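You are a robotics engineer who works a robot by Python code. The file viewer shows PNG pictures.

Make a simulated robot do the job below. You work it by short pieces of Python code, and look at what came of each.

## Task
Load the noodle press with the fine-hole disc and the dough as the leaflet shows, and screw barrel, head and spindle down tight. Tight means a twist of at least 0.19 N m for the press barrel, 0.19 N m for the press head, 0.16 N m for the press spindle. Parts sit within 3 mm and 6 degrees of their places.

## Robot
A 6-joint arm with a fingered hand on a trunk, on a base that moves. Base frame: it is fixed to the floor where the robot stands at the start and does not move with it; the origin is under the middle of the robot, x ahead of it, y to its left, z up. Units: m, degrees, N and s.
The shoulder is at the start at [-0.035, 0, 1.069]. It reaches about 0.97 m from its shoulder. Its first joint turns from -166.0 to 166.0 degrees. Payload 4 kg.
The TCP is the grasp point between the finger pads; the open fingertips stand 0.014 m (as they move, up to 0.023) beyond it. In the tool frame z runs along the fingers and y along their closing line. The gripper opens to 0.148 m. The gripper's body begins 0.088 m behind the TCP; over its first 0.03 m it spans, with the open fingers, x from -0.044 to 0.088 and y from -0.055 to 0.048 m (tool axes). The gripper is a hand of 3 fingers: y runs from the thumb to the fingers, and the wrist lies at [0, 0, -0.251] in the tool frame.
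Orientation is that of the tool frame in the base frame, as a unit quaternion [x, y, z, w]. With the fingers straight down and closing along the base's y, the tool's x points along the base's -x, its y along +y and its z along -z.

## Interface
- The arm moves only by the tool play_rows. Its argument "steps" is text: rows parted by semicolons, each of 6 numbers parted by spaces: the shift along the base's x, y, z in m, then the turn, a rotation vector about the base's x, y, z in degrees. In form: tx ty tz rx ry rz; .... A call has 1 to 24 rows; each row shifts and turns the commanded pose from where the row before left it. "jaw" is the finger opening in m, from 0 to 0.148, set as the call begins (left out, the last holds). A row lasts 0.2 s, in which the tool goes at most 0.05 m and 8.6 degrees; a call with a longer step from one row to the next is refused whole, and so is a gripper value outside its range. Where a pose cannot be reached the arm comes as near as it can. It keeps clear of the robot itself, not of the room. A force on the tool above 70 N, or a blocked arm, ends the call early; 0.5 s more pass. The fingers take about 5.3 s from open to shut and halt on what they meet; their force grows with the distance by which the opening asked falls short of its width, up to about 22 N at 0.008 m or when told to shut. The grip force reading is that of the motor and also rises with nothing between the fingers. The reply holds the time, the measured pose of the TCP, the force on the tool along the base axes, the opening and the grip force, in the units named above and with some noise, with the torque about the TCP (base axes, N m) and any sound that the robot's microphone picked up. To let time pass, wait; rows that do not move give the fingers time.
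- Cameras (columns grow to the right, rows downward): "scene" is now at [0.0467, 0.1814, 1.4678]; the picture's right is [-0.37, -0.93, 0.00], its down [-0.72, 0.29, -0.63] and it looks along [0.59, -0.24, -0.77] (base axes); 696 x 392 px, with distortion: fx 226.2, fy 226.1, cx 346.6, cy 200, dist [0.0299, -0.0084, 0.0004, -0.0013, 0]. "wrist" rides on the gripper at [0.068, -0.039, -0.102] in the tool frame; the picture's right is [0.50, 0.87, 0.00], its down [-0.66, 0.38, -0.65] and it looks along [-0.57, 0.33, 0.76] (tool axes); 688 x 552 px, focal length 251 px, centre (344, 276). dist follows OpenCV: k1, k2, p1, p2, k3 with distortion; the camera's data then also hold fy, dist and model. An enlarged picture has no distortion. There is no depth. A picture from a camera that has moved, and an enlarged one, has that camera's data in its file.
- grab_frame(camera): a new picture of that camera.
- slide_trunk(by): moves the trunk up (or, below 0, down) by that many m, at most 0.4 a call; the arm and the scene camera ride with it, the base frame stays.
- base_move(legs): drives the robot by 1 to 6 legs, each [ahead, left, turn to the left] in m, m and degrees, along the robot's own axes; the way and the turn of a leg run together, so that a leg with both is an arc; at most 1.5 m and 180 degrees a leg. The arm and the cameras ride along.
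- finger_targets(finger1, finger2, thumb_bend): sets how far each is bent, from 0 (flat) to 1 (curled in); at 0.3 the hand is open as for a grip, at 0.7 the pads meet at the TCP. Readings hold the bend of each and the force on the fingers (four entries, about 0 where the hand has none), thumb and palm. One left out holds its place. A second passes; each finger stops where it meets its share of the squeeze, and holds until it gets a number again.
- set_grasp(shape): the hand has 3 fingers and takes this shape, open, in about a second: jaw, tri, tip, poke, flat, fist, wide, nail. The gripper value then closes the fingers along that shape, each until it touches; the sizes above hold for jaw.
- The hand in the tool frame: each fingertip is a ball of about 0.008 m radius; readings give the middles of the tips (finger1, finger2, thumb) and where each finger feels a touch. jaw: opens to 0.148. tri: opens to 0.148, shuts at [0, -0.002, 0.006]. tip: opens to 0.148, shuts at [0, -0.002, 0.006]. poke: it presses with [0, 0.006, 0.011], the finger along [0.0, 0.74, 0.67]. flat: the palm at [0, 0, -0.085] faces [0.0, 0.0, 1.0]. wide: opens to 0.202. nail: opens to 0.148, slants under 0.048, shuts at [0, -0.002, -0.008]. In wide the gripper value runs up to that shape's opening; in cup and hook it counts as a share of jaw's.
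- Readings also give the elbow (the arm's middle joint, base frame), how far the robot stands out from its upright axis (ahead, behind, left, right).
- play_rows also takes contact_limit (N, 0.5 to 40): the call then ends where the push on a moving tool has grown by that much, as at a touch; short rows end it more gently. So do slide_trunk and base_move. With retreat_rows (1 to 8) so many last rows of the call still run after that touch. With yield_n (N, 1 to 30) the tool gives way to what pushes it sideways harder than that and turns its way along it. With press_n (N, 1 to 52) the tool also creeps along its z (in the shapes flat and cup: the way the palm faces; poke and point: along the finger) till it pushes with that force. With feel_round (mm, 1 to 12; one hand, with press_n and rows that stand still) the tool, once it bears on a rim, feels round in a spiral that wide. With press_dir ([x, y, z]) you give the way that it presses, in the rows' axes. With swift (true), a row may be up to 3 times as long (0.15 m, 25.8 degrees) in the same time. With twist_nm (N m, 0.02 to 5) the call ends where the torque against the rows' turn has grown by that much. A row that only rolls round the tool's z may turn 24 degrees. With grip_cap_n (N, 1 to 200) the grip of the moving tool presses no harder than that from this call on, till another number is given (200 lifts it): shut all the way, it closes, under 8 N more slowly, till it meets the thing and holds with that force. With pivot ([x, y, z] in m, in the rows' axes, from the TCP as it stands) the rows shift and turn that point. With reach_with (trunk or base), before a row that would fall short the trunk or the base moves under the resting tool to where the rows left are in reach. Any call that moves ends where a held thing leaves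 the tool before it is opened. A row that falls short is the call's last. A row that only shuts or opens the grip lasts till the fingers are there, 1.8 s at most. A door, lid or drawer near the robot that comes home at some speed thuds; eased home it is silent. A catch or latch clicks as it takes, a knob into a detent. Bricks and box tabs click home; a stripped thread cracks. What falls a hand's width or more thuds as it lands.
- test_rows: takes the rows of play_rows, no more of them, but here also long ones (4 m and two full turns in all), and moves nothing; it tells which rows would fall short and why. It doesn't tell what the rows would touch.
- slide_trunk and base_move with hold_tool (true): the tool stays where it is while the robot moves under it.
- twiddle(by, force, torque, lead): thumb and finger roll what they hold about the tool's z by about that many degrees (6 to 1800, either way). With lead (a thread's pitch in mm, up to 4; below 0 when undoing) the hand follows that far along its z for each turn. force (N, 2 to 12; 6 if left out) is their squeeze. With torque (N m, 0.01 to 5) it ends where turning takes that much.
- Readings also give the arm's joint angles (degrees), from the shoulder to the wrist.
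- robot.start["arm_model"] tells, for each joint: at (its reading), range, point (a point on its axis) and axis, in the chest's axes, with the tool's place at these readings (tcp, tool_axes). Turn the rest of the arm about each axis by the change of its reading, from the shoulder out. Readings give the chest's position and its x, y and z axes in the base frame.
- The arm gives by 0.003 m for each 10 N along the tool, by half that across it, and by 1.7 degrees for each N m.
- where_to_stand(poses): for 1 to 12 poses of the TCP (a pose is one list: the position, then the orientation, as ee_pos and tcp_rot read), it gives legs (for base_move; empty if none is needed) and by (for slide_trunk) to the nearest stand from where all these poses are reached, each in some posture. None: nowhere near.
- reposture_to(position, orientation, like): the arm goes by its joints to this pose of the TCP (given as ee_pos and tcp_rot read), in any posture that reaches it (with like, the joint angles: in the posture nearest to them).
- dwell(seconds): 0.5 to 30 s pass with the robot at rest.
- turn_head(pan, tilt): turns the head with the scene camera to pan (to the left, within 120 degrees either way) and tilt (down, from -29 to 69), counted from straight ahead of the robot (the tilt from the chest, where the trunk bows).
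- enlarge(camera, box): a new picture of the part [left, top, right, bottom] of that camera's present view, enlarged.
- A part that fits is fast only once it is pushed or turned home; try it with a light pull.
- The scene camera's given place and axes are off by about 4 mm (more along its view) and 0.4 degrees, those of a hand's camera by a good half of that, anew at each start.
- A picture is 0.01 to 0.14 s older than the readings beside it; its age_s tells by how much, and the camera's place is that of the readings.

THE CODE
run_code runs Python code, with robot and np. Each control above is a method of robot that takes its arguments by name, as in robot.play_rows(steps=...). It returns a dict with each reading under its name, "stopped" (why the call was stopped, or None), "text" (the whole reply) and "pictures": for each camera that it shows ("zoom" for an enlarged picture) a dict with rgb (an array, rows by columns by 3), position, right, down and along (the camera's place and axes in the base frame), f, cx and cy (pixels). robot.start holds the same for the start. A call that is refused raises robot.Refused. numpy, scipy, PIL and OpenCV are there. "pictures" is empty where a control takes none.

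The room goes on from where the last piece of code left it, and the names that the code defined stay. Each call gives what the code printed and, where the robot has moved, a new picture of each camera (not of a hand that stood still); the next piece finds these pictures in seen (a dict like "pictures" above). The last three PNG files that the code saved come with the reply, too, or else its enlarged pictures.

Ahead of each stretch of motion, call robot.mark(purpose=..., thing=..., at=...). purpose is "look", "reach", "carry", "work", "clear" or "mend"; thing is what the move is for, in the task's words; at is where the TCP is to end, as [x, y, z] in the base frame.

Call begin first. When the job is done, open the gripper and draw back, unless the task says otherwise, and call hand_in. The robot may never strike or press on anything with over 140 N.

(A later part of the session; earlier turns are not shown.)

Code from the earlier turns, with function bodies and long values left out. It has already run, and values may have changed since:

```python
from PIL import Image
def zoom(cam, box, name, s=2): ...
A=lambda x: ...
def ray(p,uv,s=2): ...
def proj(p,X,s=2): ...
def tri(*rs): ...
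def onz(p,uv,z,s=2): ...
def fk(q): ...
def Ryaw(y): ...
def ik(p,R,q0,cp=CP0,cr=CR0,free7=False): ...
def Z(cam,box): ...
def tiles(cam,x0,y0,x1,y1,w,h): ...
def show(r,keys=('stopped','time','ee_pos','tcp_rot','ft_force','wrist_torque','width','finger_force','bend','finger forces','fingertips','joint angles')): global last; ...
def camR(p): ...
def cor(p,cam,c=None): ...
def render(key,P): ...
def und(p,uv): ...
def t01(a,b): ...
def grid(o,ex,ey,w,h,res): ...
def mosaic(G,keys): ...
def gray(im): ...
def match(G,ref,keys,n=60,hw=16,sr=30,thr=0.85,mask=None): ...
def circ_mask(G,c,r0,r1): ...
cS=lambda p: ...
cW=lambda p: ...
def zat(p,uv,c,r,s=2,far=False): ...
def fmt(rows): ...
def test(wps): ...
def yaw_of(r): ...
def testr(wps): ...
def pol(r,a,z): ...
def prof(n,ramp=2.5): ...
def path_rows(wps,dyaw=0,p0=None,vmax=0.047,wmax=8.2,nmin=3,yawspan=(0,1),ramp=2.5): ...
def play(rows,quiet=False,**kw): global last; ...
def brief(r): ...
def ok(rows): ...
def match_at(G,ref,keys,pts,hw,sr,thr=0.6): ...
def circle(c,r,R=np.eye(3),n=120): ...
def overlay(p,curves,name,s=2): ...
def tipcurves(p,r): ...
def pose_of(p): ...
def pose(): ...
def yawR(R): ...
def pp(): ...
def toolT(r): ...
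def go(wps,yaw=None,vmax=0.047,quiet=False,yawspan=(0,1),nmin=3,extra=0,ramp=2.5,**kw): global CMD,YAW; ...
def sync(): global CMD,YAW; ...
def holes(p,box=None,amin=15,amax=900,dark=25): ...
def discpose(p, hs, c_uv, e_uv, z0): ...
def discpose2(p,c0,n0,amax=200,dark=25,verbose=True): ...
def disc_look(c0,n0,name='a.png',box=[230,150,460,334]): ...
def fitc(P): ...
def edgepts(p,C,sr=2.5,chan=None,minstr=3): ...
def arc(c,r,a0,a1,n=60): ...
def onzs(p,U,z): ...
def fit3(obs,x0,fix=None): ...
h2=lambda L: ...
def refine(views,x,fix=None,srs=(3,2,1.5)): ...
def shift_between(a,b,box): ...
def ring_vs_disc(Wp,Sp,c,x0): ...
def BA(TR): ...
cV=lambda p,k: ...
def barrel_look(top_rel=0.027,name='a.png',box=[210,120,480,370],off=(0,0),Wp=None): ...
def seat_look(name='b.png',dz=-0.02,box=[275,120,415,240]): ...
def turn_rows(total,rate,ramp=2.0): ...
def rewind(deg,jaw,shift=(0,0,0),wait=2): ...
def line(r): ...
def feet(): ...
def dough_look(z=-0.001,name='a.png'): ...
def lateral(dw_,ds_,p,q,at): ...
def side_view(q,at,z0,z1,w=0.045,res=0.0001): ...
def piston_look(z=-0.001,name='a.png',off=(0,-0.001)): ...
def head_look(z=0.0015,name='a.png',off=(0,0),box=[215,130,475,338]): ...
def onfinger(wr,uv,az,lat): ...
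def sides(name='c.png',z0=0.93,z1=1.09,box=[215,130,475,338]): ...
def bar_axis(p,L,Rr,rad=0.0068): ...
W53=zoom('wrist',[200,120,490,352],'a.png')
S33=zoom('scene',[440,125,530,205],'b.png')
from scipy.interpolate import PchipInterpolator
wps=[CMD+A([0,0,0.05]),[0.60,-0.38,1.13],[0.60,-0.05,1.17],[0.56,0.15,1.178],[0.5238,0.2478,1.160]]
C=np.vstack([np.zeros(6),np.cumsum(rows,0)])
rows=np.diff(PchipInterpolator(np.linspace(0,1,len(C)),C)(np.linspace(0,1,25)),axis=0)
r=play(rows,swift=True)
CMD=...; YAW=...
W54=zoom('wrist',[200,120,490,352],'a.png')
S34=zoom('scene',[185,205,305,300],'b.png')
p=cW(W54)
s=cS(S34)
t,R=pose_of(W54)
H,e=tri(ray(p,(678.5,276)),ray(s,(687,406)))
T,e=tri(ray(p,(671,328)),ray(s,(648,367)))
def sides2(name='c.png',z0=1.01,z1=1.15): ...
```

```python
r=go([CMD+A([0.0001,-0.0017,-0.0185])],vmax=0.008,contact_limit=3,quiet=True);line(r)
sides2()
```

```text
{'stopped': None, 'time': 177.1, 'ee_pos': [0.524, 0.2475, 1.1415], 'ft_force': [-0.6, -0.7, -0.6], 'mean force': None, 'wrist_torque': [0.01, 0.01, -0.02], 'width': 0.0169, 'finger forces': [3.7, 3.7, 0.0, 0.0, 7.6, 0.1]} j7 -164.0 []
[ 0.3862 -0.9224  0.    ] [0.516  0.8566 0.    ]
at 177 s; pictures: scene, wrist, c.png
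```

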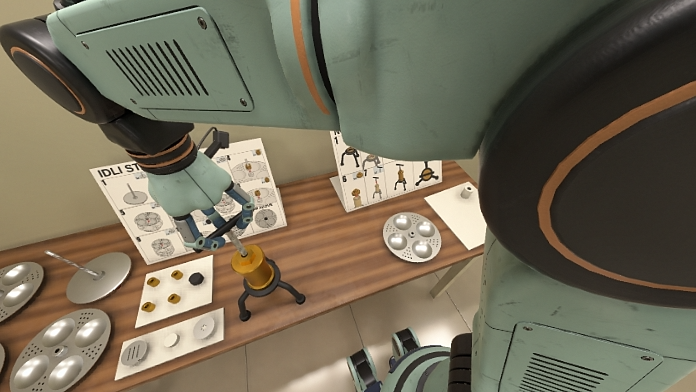

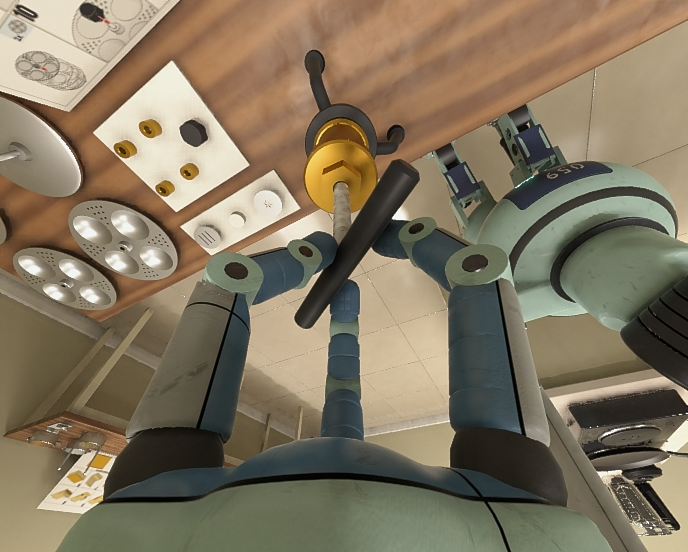

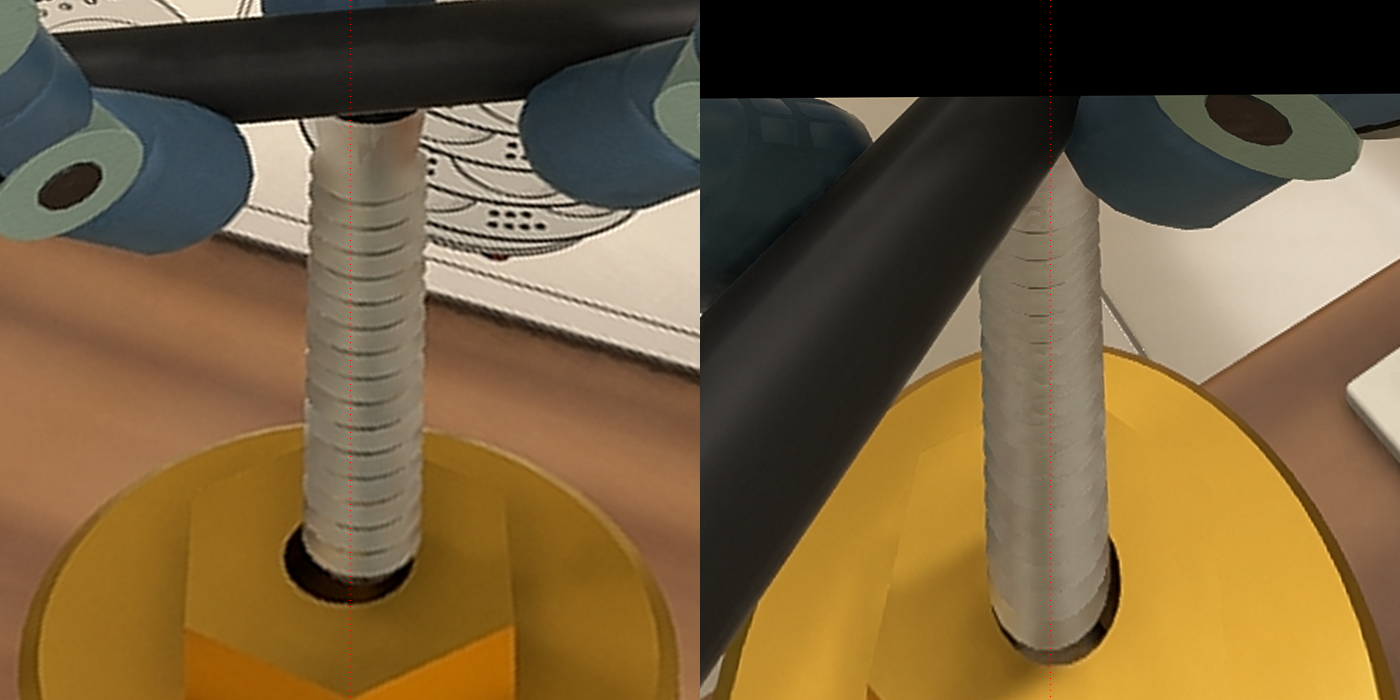

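```python
r=go([CMD+A([-0.0003,0.0006,-0.0012])],nmin=2,contact_limit=3,quiet=True);line(r)
sides2()
```

```text
{'stopped': None, 'time': 178.0, 'ee_pos': [0.5224, 0.2481, 1.1423], 'ft_force': [0.3, -0.4, -1.1], 'mean force': None, 'wrist_torque': [-0.01, 0.0, -0.03], 'width': 0.0169, 'finger forces': [3.8, 3.7, 0.0, 0.1, 7.6, 0.0]} j7 -163.9 []
[ 0.3864 -0.9223  0.    ] [0.5202 0.8541 0.    ]
at 178 s; pictures: scene, wrist, c.png
```

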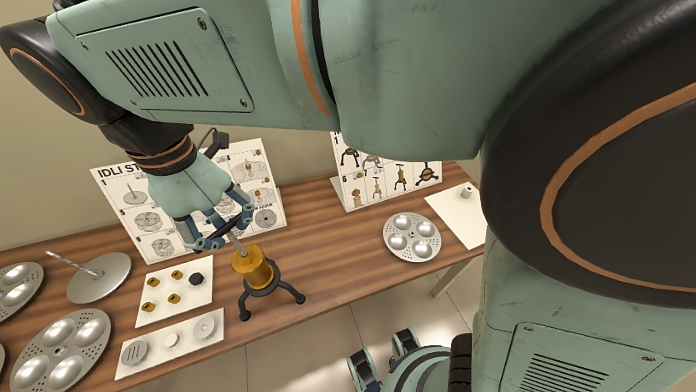

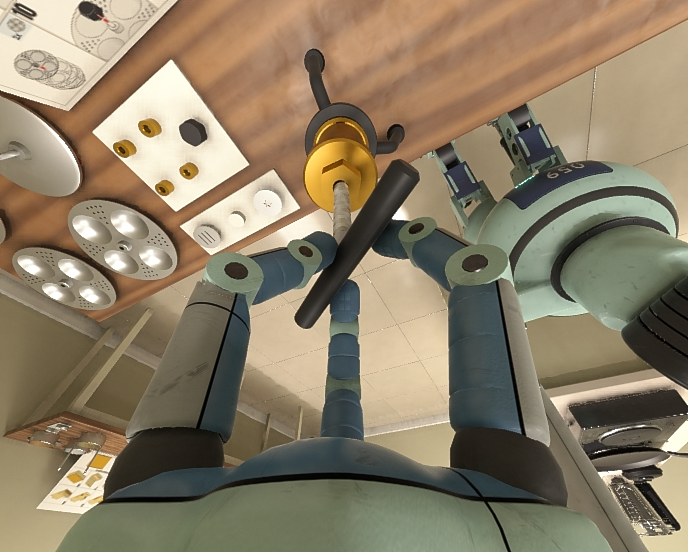

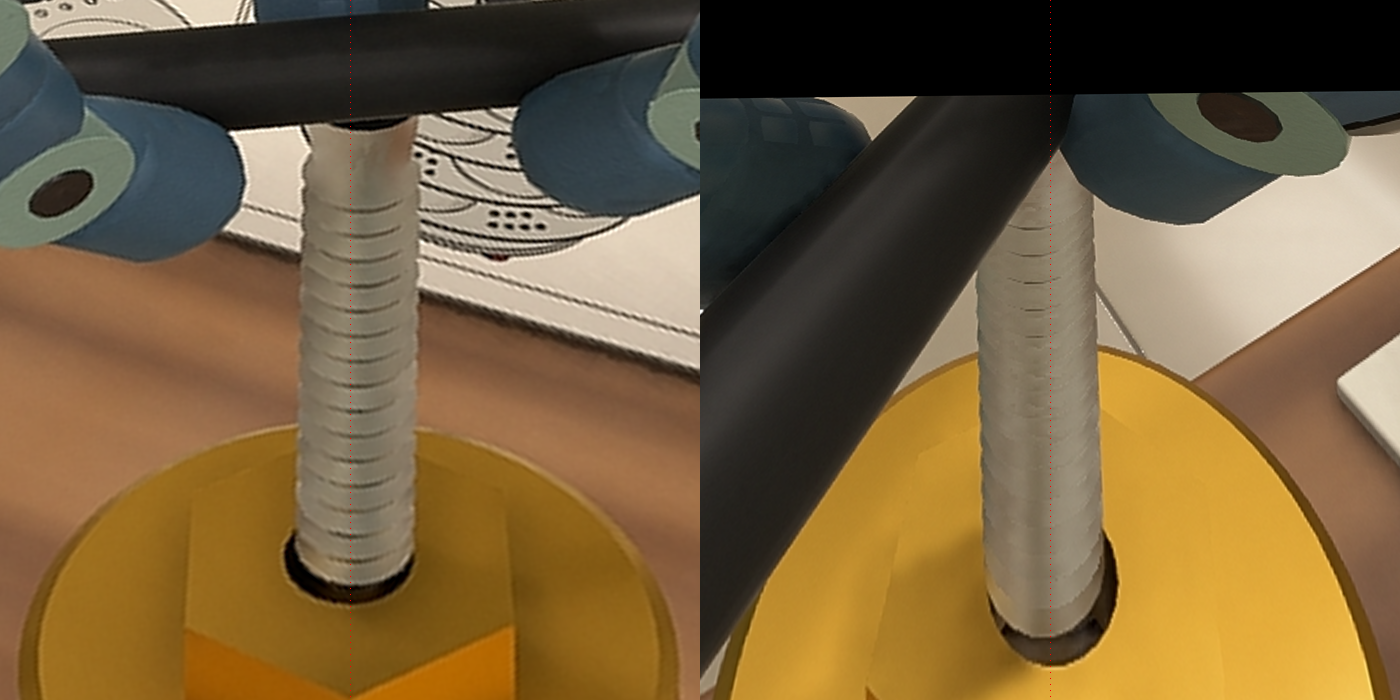

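```python
rows=np.zeros((16,6));rows[0,:3]=[0.0003,0.0007,0];rows[1,2]=-0.0005;rows[2:,2]=-0.0012
r=play(rows,contact_limit=3,quiet=True);line(r);print(r['touch'],r['fingertips'])
if r['stopped']: sync()
else: CMD=CMD+rows.sum(0)[:3]
print(CMD)
sides2()
```

```text
{'stopped': "stopped in row 5: the force on the tool changed by as much as was asked; the commanded pose now lies on the row's line, as far along as the tool got", 'time': 179.5, 'ee_pos': [0.5239, 0.2481, 1.1369], 'ft_force': [0.2, 3.1, -3.0], 'mean force': None, 'wrist_torque': [0.01, 0.0, 0.01], 'width': 0.0166, 'finger forces': [3.5, 3.3, 0.1, 0.0, 8.3, 0.0]} j7 -163.9 []
[[0.021, 0.0072, 0.0044], [-0.0199, 0.0074, 0.0046], [0.0003, -0.0058, 0.0048]] [[0.0202, 0.0129, 0.0064], [-0.0216, 0.0139, 0.0057], [-0.0003, -0.0116, 0.0068]]
[0.5245 0.2478 1.1369]
[ 0.3851 -0.9229  0.    ] [0.5089 0.8608 0.    ]
at 180 s; pictures: scene, wrist, c.png
```

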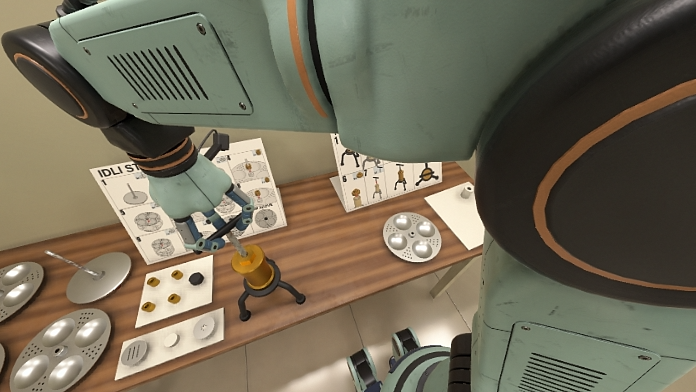

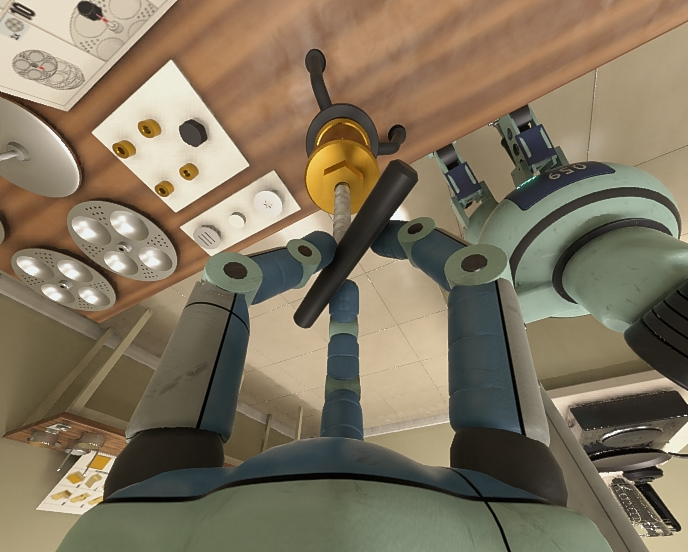

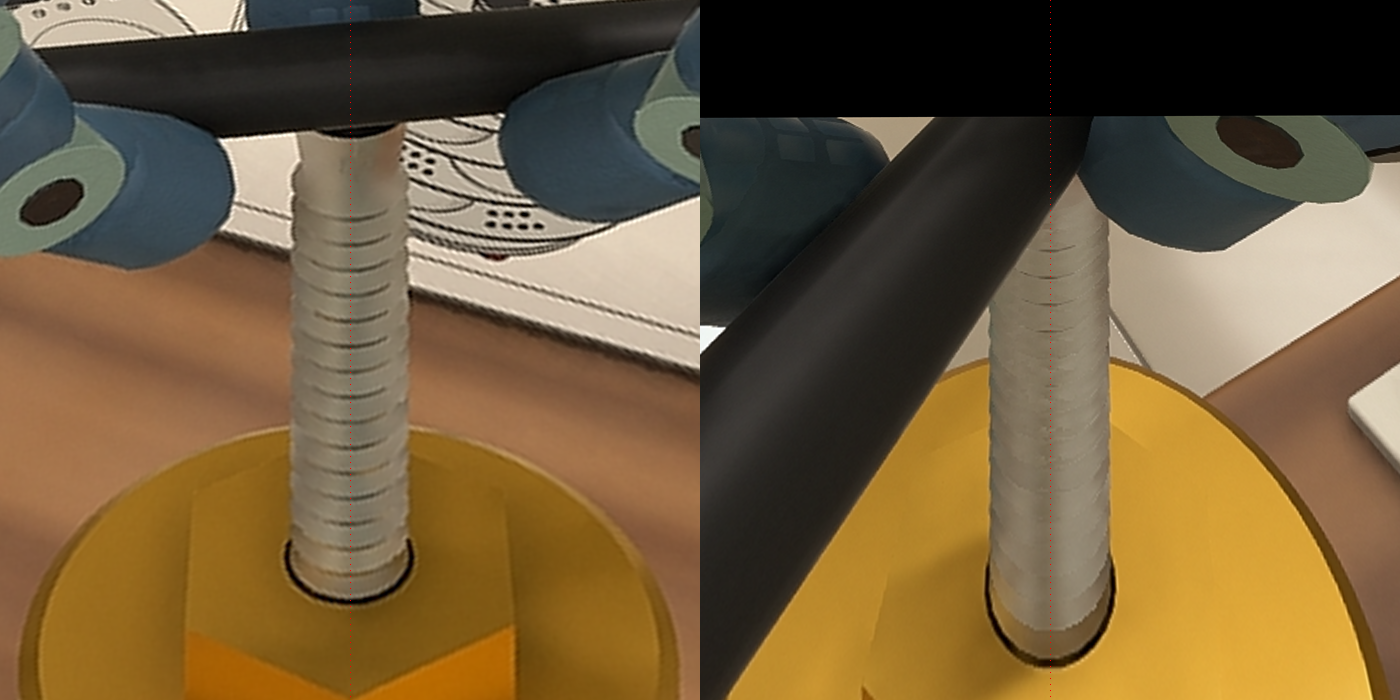

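```python
r=robot.dwell(seconds=0.5);last=r;line(r);print(r['touch'])
W56=zoom('wrist',[200,120,490,352],'a.png')
print(shift_between(W54,W56,(440,85,530,165)),shift_between(W54,W56,(215,440,290,505)),shift_between(W54,W56,(310,200,362,260)))
p=cW(W56);t,R=pose_of(W56);print(t,R[:,2])
b,e2=refine([(p,[(330-110,330+110)])],np.r_[t[:2],t[2]-0.106,0.0315],fix={3:0.0315},srs=(10,6,3,1.5))
print(b,e2,R.T@(b[:3]-t))
```

```text
{'stopped': None, 'time': 180.1, 'ee_pos': [0.524, 0.2481, 1.137], 'ft_force': [-0.9, 3.0, -2.0], 'mean force': [-0.17, 2.68, -2.21], 'wrist_torque': [0.04, -0.03, 0.05], 'width': 0.0166, 'finger forces': [3.4, 3.4, 0.0, 0.1, 8.4, 0.0]} j7 -163.9 []
[[0.0211, 0.0077, 0.005], [-0.0215, 0.0081, 0.0063], [0.0002, -0.0055, 0.0048]]
a.png (552, 688, 3) {'f': 595.9, 'cx': 341.6, 'cy': 370.9}
[-3.6076  1.1801] [-2.3023 -1.0234] [ 0.4705 -5.5043]
[0.5252 0.2475 1.1369] [ 0.0001 -0.0017 -1.    ]
[0.523  0.248  1.0169 0.0315] 0.028 [-0.0017  0.0015  0.12  ]
at 180 s; pictures: scene, wrist, a.png
```

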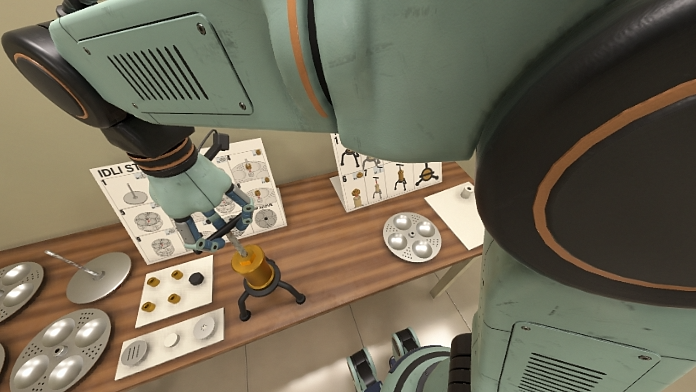

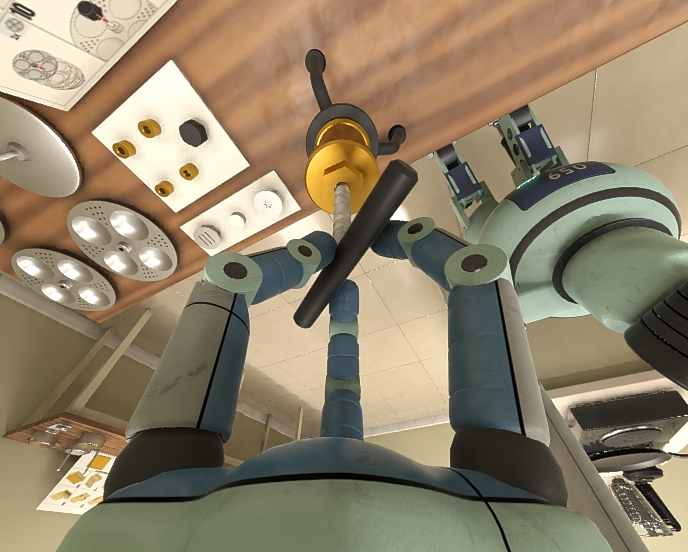

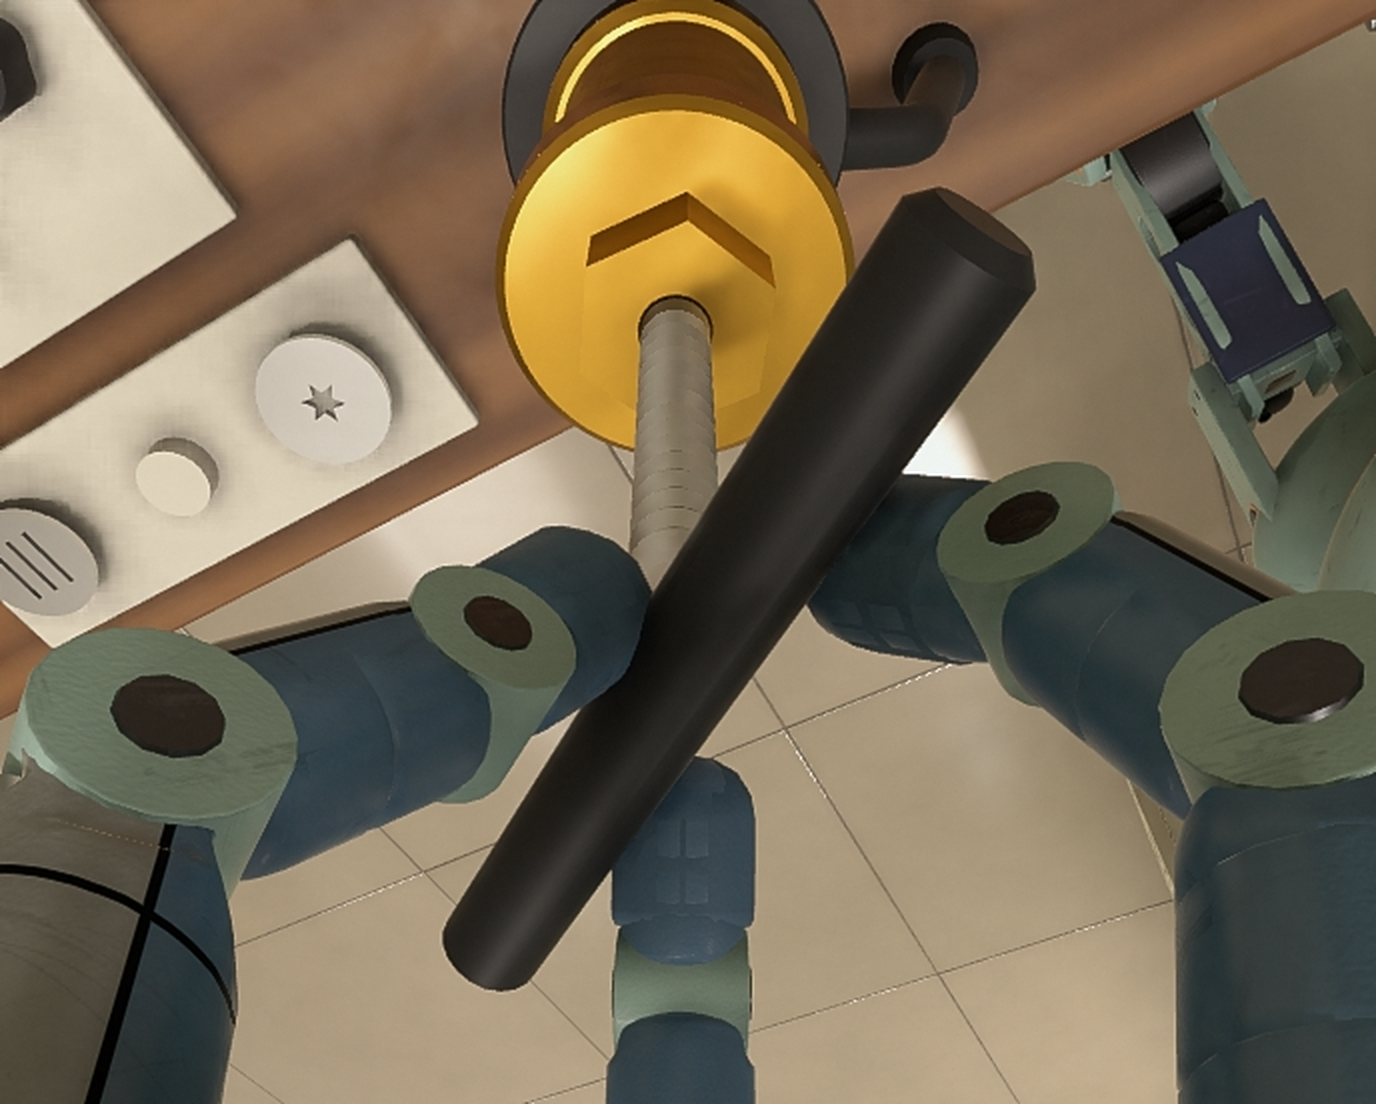

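```python
robot.mark(purpose='work',thing='press spindle',at=[0.5235,0.248,1.122])
def piv(off=(0,0.0014)):
    t,R=pose();v=R@A([off[0],off[1],0]);return [float(v[0]),float(v[1]),0.0]
rows=turn_rows(-170,15);rows[0,1]=0.0005;rows[1,1]=0.0005
rows=np.vstack([rows,np.zeros((3,6))])
r=play(rows,press_n=2,twist_nm=0.15,pivot=piv(),quiet=True);line(r);print(r['touch'])
YAW=-50;sync();print(CMD,YAW,feet())
sides2()
```

```text
{'stopped': None, 'time': 183.7, 'ee_pos': [0.5249, 0.2461, 1.135], 'ft_force': [1.1, 0.0, 0.6], 'mean force': [0.6, -0.51, 1.19], 'wrist_torque': [-0.03, -0.01, 0.0], 'width': 0.0162, 'finger forces': [3.6, 4.0, 0.0, 0.0, 7.5, 0.0]} j7 5.9 []
[[0.0204, 0.0072, 0.0048], [-0.0197, 0.0093, 0.005], [0.0002, -0.0051, 0.0047]]
[0.5235 0.2463 1.1347] -49.95229350117455 [-0.1  0.7 -0.1  0.6]
[ 0.3867 -0.9222  0.    ] [-0.3404 -0.9403  0.    ]
at 184 s; pictures: scene, wrist, c.png
```

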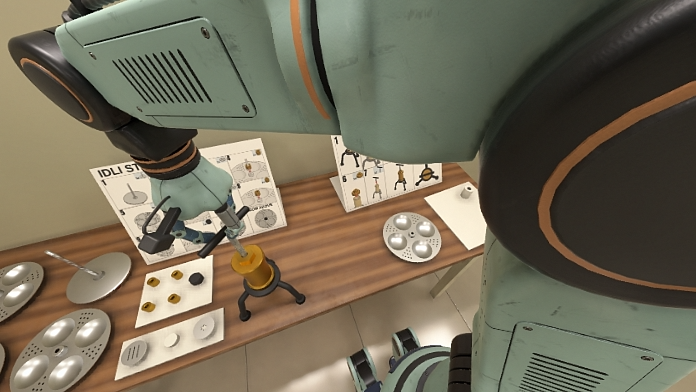

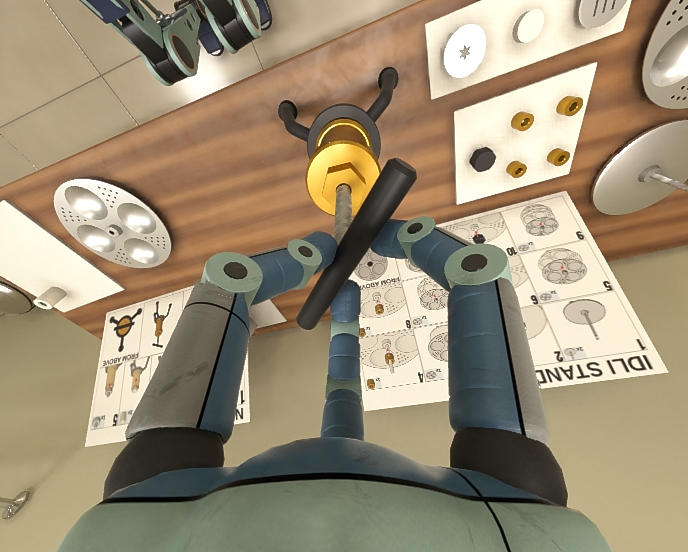

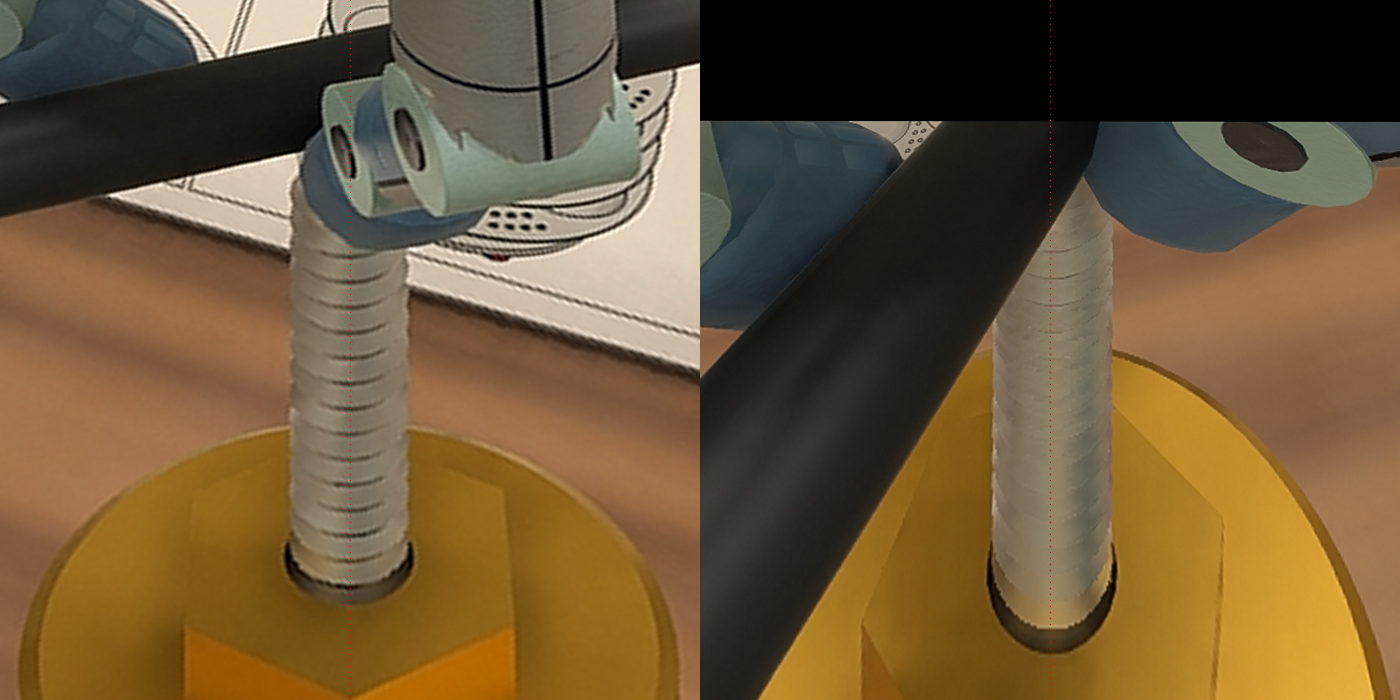

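```python
rows=turn_rows(-155,20);rows[:,2]=rows[:,5]/360*0.004
rows=np.vstack([rows,np.zeros((2,6))])
r=play(rows,press_n=2,twist_nm=0.15,pivot=piv(),quiet=True);line(r);print(r['touch'])
YAW=-205;sync();print(CMD,YAW,feet())
sides2()
W57=zoom('wrist',[200,120,490,352],'a.png')
```

```text
{'stopped': None, 'time': 186.2, 'ee_pos': [0.5236, 0.2503, 1.1322], 'ft_force': [-0.5, 1.1, 0.2], 'mean force': [-0.47, 0.15, 1.12], 'wrist_torque': [-0.05, 0.0, 0.04], 'width': 0.0164, 'finger forces': [3.4, 4.1, 0.0, 0.0, 7.7, 0.0]} j7 161.8 []
[[0.0214, 0.0059, 0.0053], [-0.0198, 0.0092, 0.0055], [-0.0001, -0.005, 0.0053]]
[0.5238 0.2499 1.1323] -205.5965436212723 [-0.   0.7 -0.1  0.5]
[ 0.3864 -0.9223  0.    ] [-0.0769  0.997   0.    ]
a.png (552, 688, 3) {'f': 595.9, 'cx': 341.6, 'cy': 370.9}
at 186 s; pictures: scene, wrist, c.png, a.png
```

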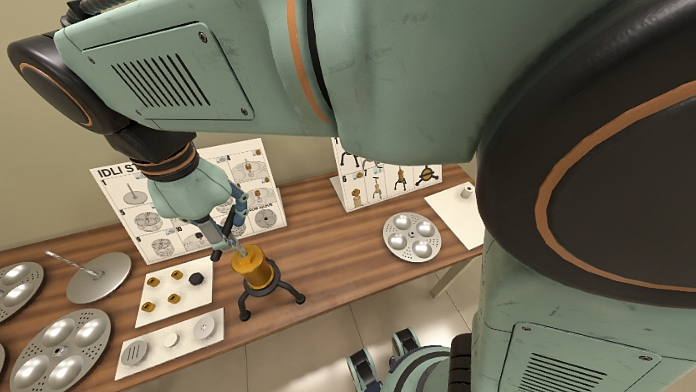

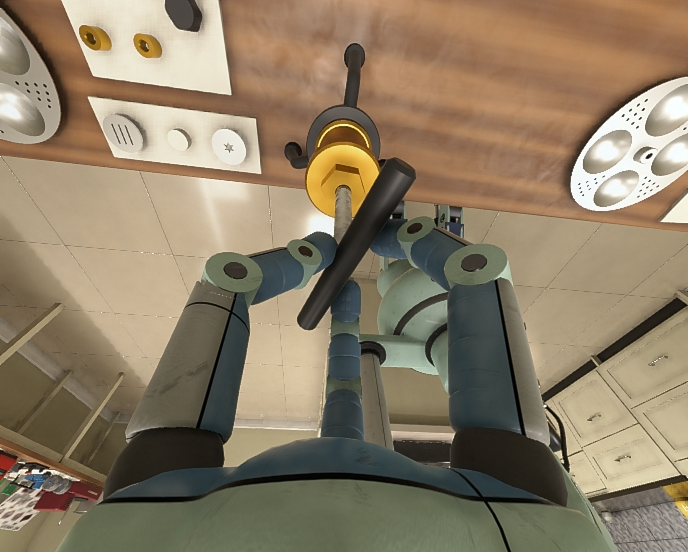

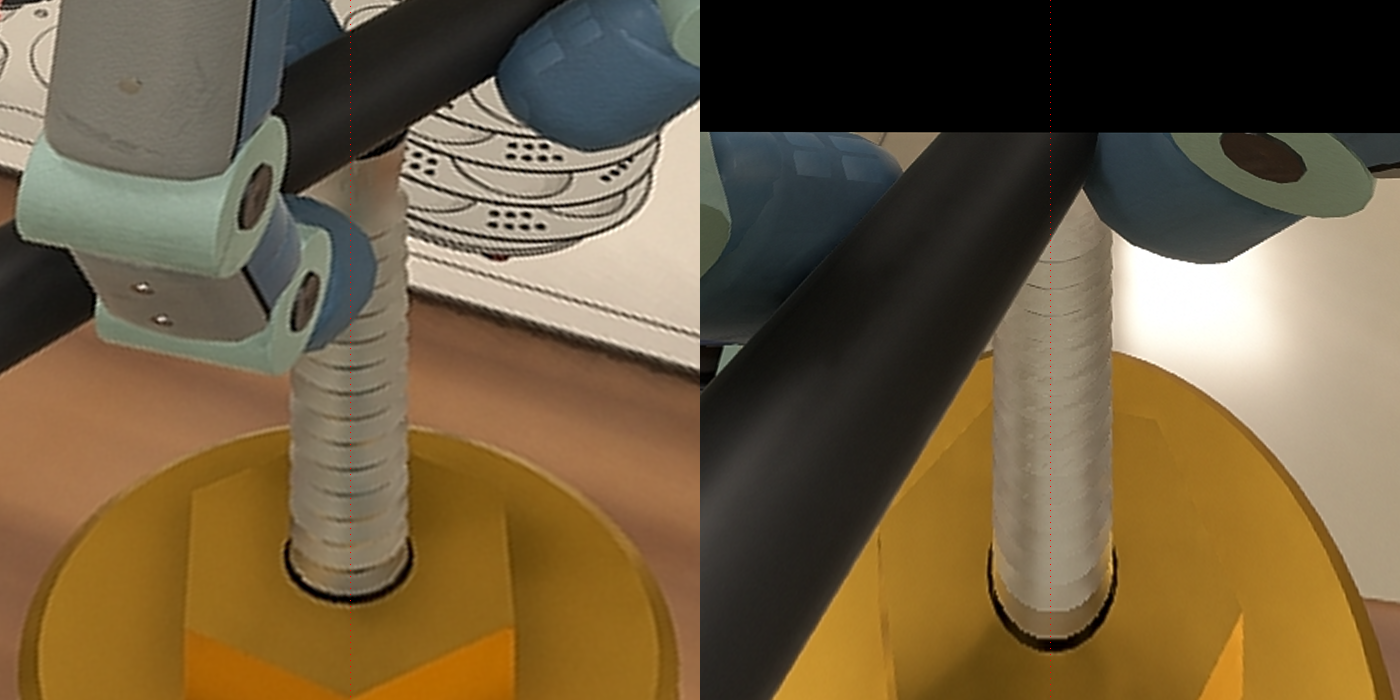

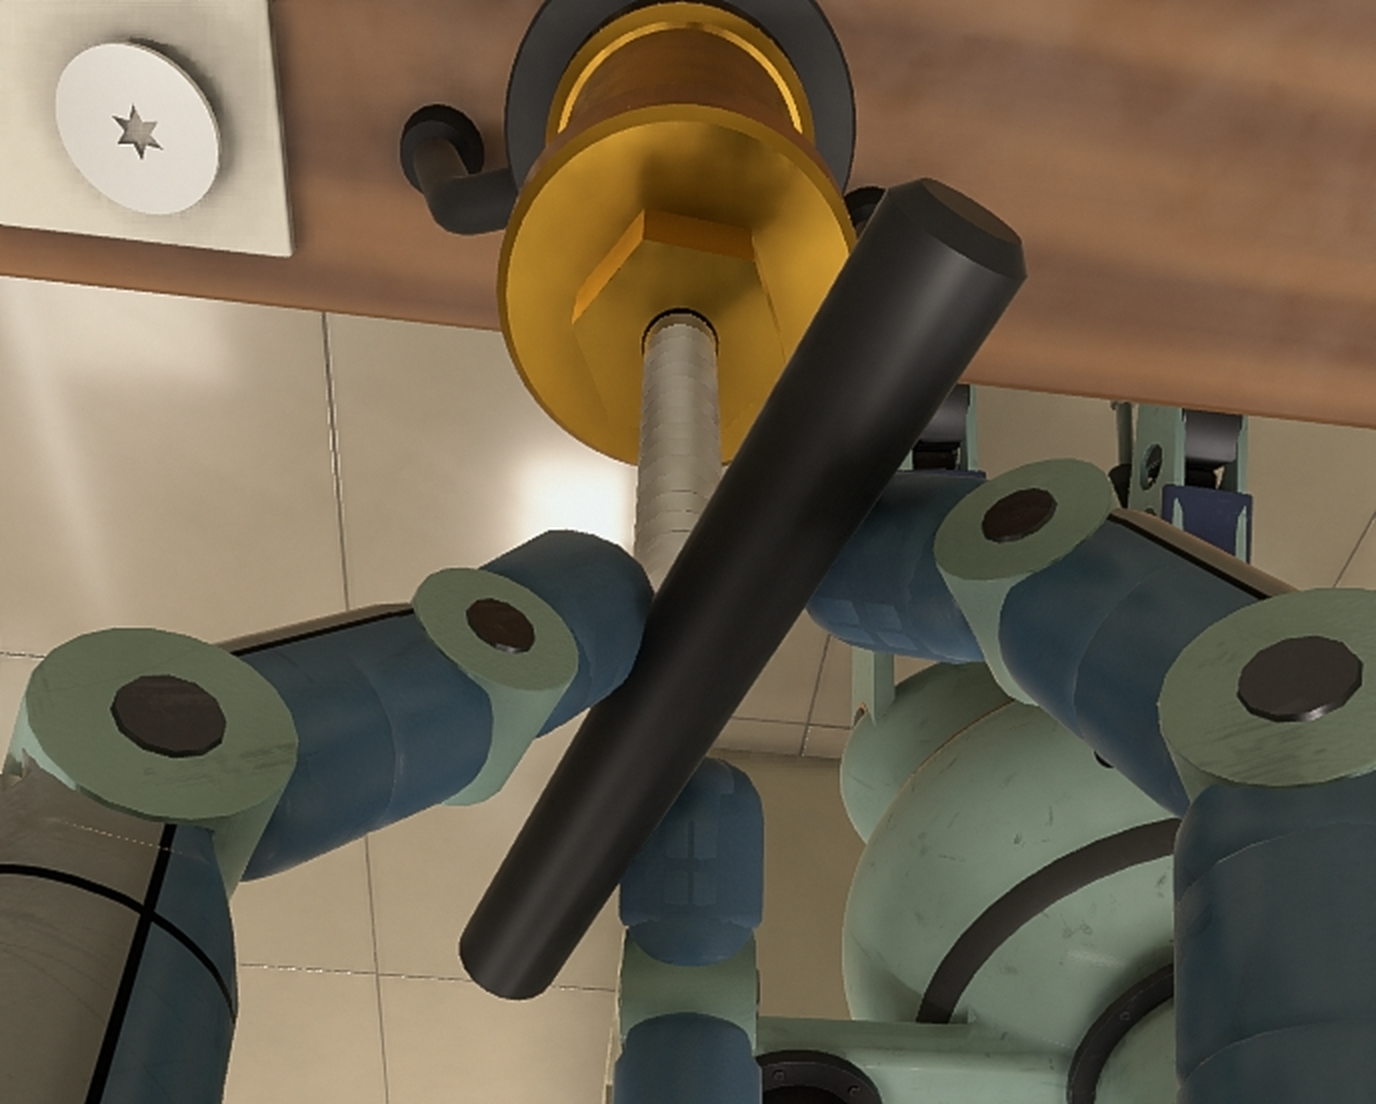

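```python
p=cW(W57);t,R=pose_of(W57)
e1=onz(p,(975,210),t[2]-0.004);e2=onz(p,(510,967),t[2]-0.004);a=R.T@(e1-t);b=R.T@(e2-t)
print(a,b,(a+b)/2,np.degrees(np.arctan2(*(a-b)[[1,0]])))
ZG=CMD[2]
def over(deg,shift=(0,0),h=0.024,jaw=0.06,wait=2):
    global CMD,YAW
    T=turn_rows(deg,24.5,ramp=2.5)
    rows=np.zeros((wait+3+len(T),6));rows[wait+3:]=T
    rows[wait:wait+4,2]+=A([0.2,0.4,0.3,0.1])*h
    rows[wait+2:wait+6,:2]+=A(shift)/4
    assert len(rows)<=24 and ok(rows)
    r=play(rows,jaw=jaw,swift=True,quiet=True);line(r)
    CMD=CMD+rows.sum(0)[:3];YAW+=deg
    return r
r=over(303.5,piv((0,0.0018))[:2])
W58=zoom('wrist',[200,120,490,352],'a.png');print(r['fingertips'])
```

```text
[ 0.0549 -0.0012  0.0043] [-0.0562  0.0066  0.0037] [-0.0006  0.0027  0.004 ] -4.025489199901261
{'stopped': None, 'time': 191.4, 'ee_pos': [0.5233, 0.247, 1.1552], 'ft_force': [0.7, -0.5, -0.4], 'mean force': None, 'wrist_torque': [-0.02, 0.01, -0.01], 'width': 0.0601, 'finger forces': [0.0, 0.0, 0.0, 0.1, 0.0, 0.1]} j7 -142.4 []
a.png (552, 688, 3) {'f': 595.9, 'cx': 341.6, 'cy': 370.9}
[[0.0334, 0.0188, 0.0058], [-0.0328, 0.0188, 0.0061], [-0.0004, -0.038, 0.0056]]
at 191 s; pictures: scene, wrist, a.png
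```

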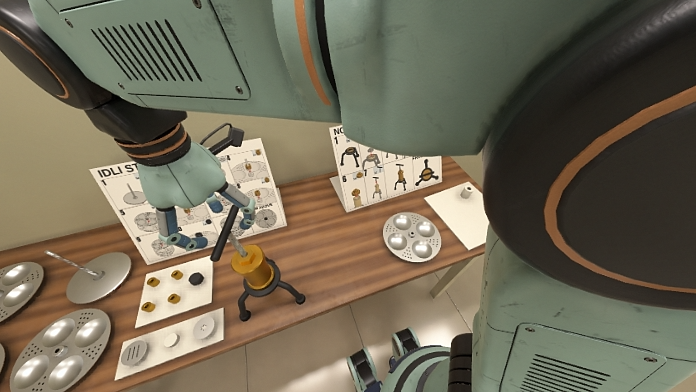

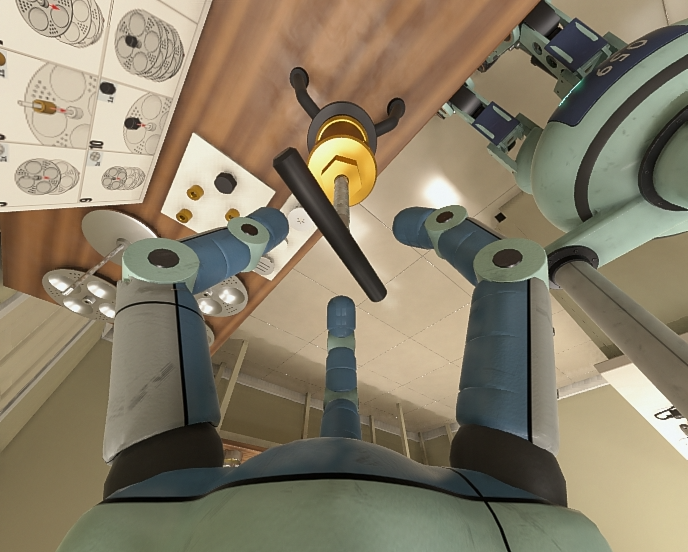

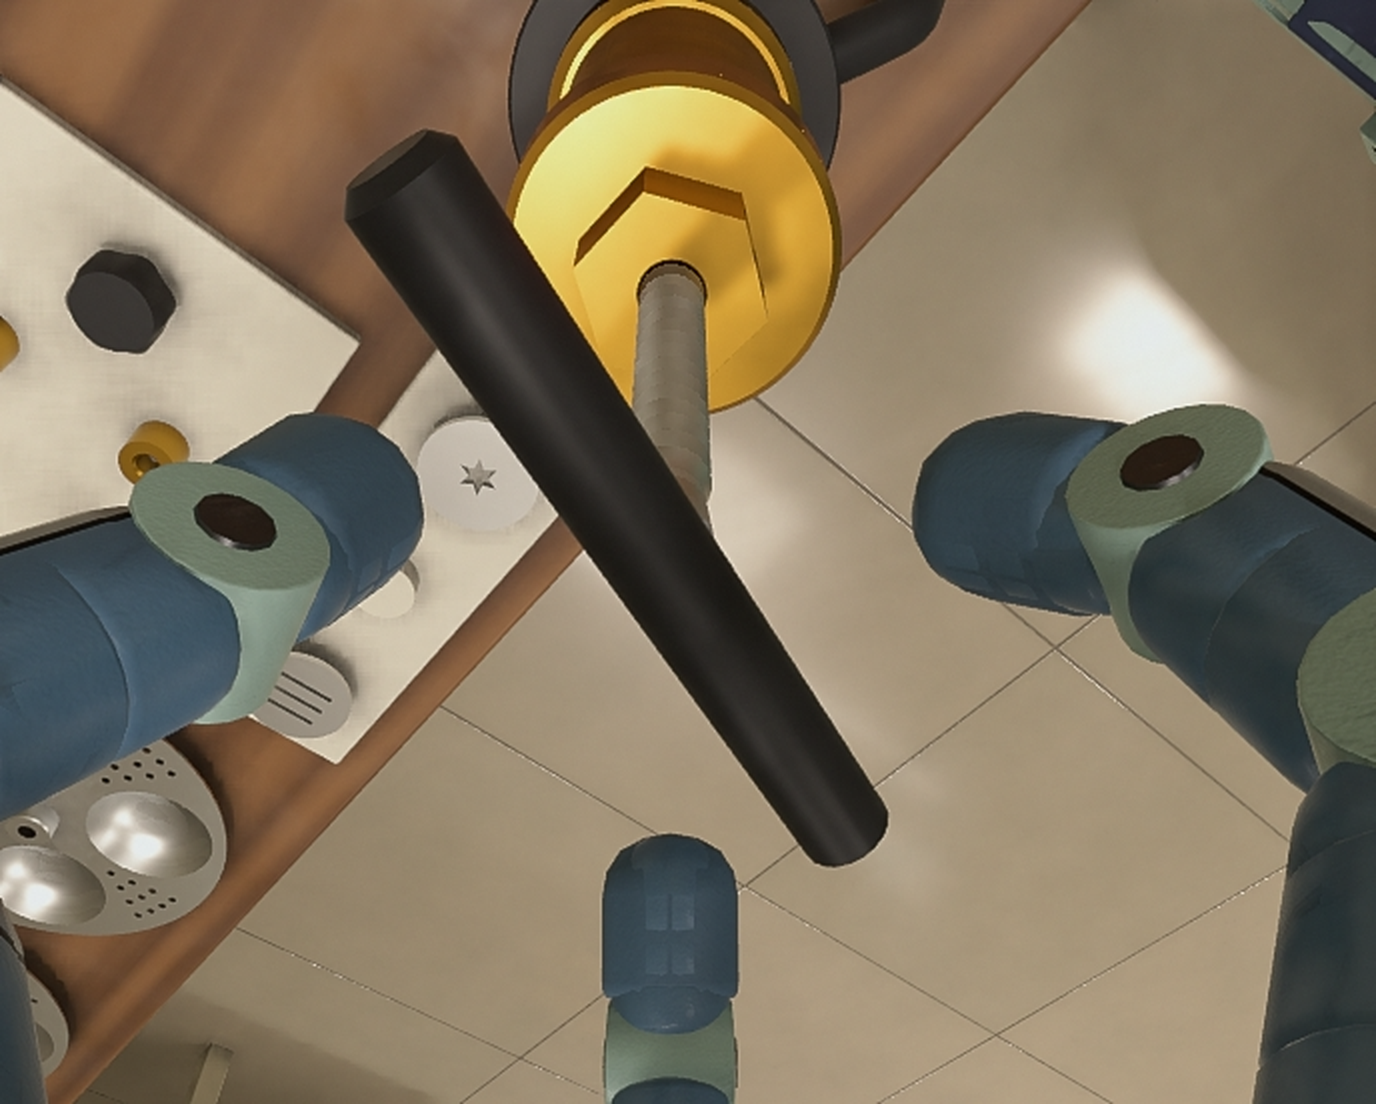

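```python
def barpose(W,n,f,z):
    p=cW(W);t,R=pose_of(W)
    a=R.T@(onz(p,n,t[2]-z)-t);b=R.T@(onz(p,f,t[2]-z)-t);c=(a+b)/2
    az=np.degrees(np.arctan2(*(a-b)[[1,0]]))
    print('centre tool',c,'base',R@c,'len',np.linalg.norm(a-b),'az',az);return R@c,az
c,az=barpose(W58,(388,160),(843,838),0.0275)
assert np.linalg.norm(c[:2])<0.002 and abs(az+60)<3
r=go([[CMD[0]+0.6*c[0],CMD[1]+0.6*c[1],ZG]],vmax=0.012,contact_limit=4,jaw=0.052,grip_cap_n=12,quiet=True);line(r)
r=robot.finger_targets(finger1=0.687,finger2=0.613,thumb_bend=0.613);last=r;line(r);print(r['bend'],r['fingertips'],r.get('touch'))
```

```text
centre tool [-0.0024  0.0005  0.0275] base [-0.0008  0.0023 -0.0275] len 0.11072699016733896 az -59.22079032920405
Traceback (most recent call last):
  File "code97", line 7, in <module>
    assert np.linalg.norm(c[:2])<0.002 and abs(az+60)<3
           ^^^^^^^^^^^^^^^^^^^^^^^^^^^^^^^^^^^^^^^^^^^^
AssertionError
at 191 s; pictures: none, as the robot has not moved
```

```python
p=cW(W58);t,R=pose_of(W58);print(t,onz(p,(672,294),t[2]-0.1170)-t)
r=go([[CMD[0]-0.0002,CMD[1]+0.0012,ZG]],vmax=0.012,contact_limit=4,jaw=0.054,grip_cap_n=12,quiet=True);line(r)
assert not r['stopped']
r=robot.finger_targets(finger1=0.687,finger2=0.613,thumb_bend=0.613);last=r;line(r);print(r['bend'],r['fingertips'],r.get('touch'))
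r=play(np.zeros((3,6)),quiet=True);line(r);print(r['bend'],r['fingertips'],r.get('touch'))
W59=zoom('wrist',[200,120,490,352],'a.png')
```

```text
[0.5254 0.2458 1.1554] [-0.      0.0002 -0.117 ]
{'stopped': None, 'time': 193.0, 'ee_pos': [0.5224, 0.248, 1.1326], 'ft_force': [-0.5, -0.5, -0.6], 'mean force': None, 'wrist_torque': [0.01, 0.01, 0.02], 'width': 0.0539, 'finger forces': [0.1, 0.1, 0.0, 0.0, 0.1, 0.0]} j7 -141.9 []
{'stopped': None, 'time': 194.3, 'ee_pos': [0.5251, 0.2512, 1.1307], 'ft_force': [1.1, 2.0, -0.6], 'mean force': [0.79, 0.82, 0.1], 'wrist_torque': [0.02, 0.02, 0.01], 'width': 0.0235, 'finger forces': [0.0, 0.7, 0.0, 0.0, 2.3, 0.0]} j7 -142.0 []
[0.62, 0.62, 0.61] [[0.0189, 0.0109, 0.008], [-0.0205, 0.0113, 0.005], [0.0001, -0.0235, 0.0057]] [None, [-0.0138, 0.0153, 0.0039], [0.0054, -0.0205, 0.0043]]
{'stopped': None, 'time': 195.1, 'ee_pos': [0.5246, 0.2478, 1.1325], 'ft_force': [1.2, 0.0, 0.4], 'mean force': [0.61, 1.1, 0.04], 'wrist_torque': [0.01, -0.02, 0.01], 'width': 0.0184, 'finger forces': [1.9, 1.1, 0.0, 0.0, 1.4, 0.0]} j7 -142.0 []
[0.67, 0.59, 0.63] [[0.0114, 0.0067, 0.0066], [-0.0235, 0.0162, 0.0056], [0.0001, -0.0237, 0.0068]] [[0.0061, 0.0033, 0.0047], [-0.0178, 0.0194, 0.0039], [0.0064, -0.0219, 0.0039]]
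a.png (552, 688, 3) {'f': 595.9, 'cx': 341.6, 'cy': 370.9}
at 195 s; pictures: scene, wrist, a.png
```

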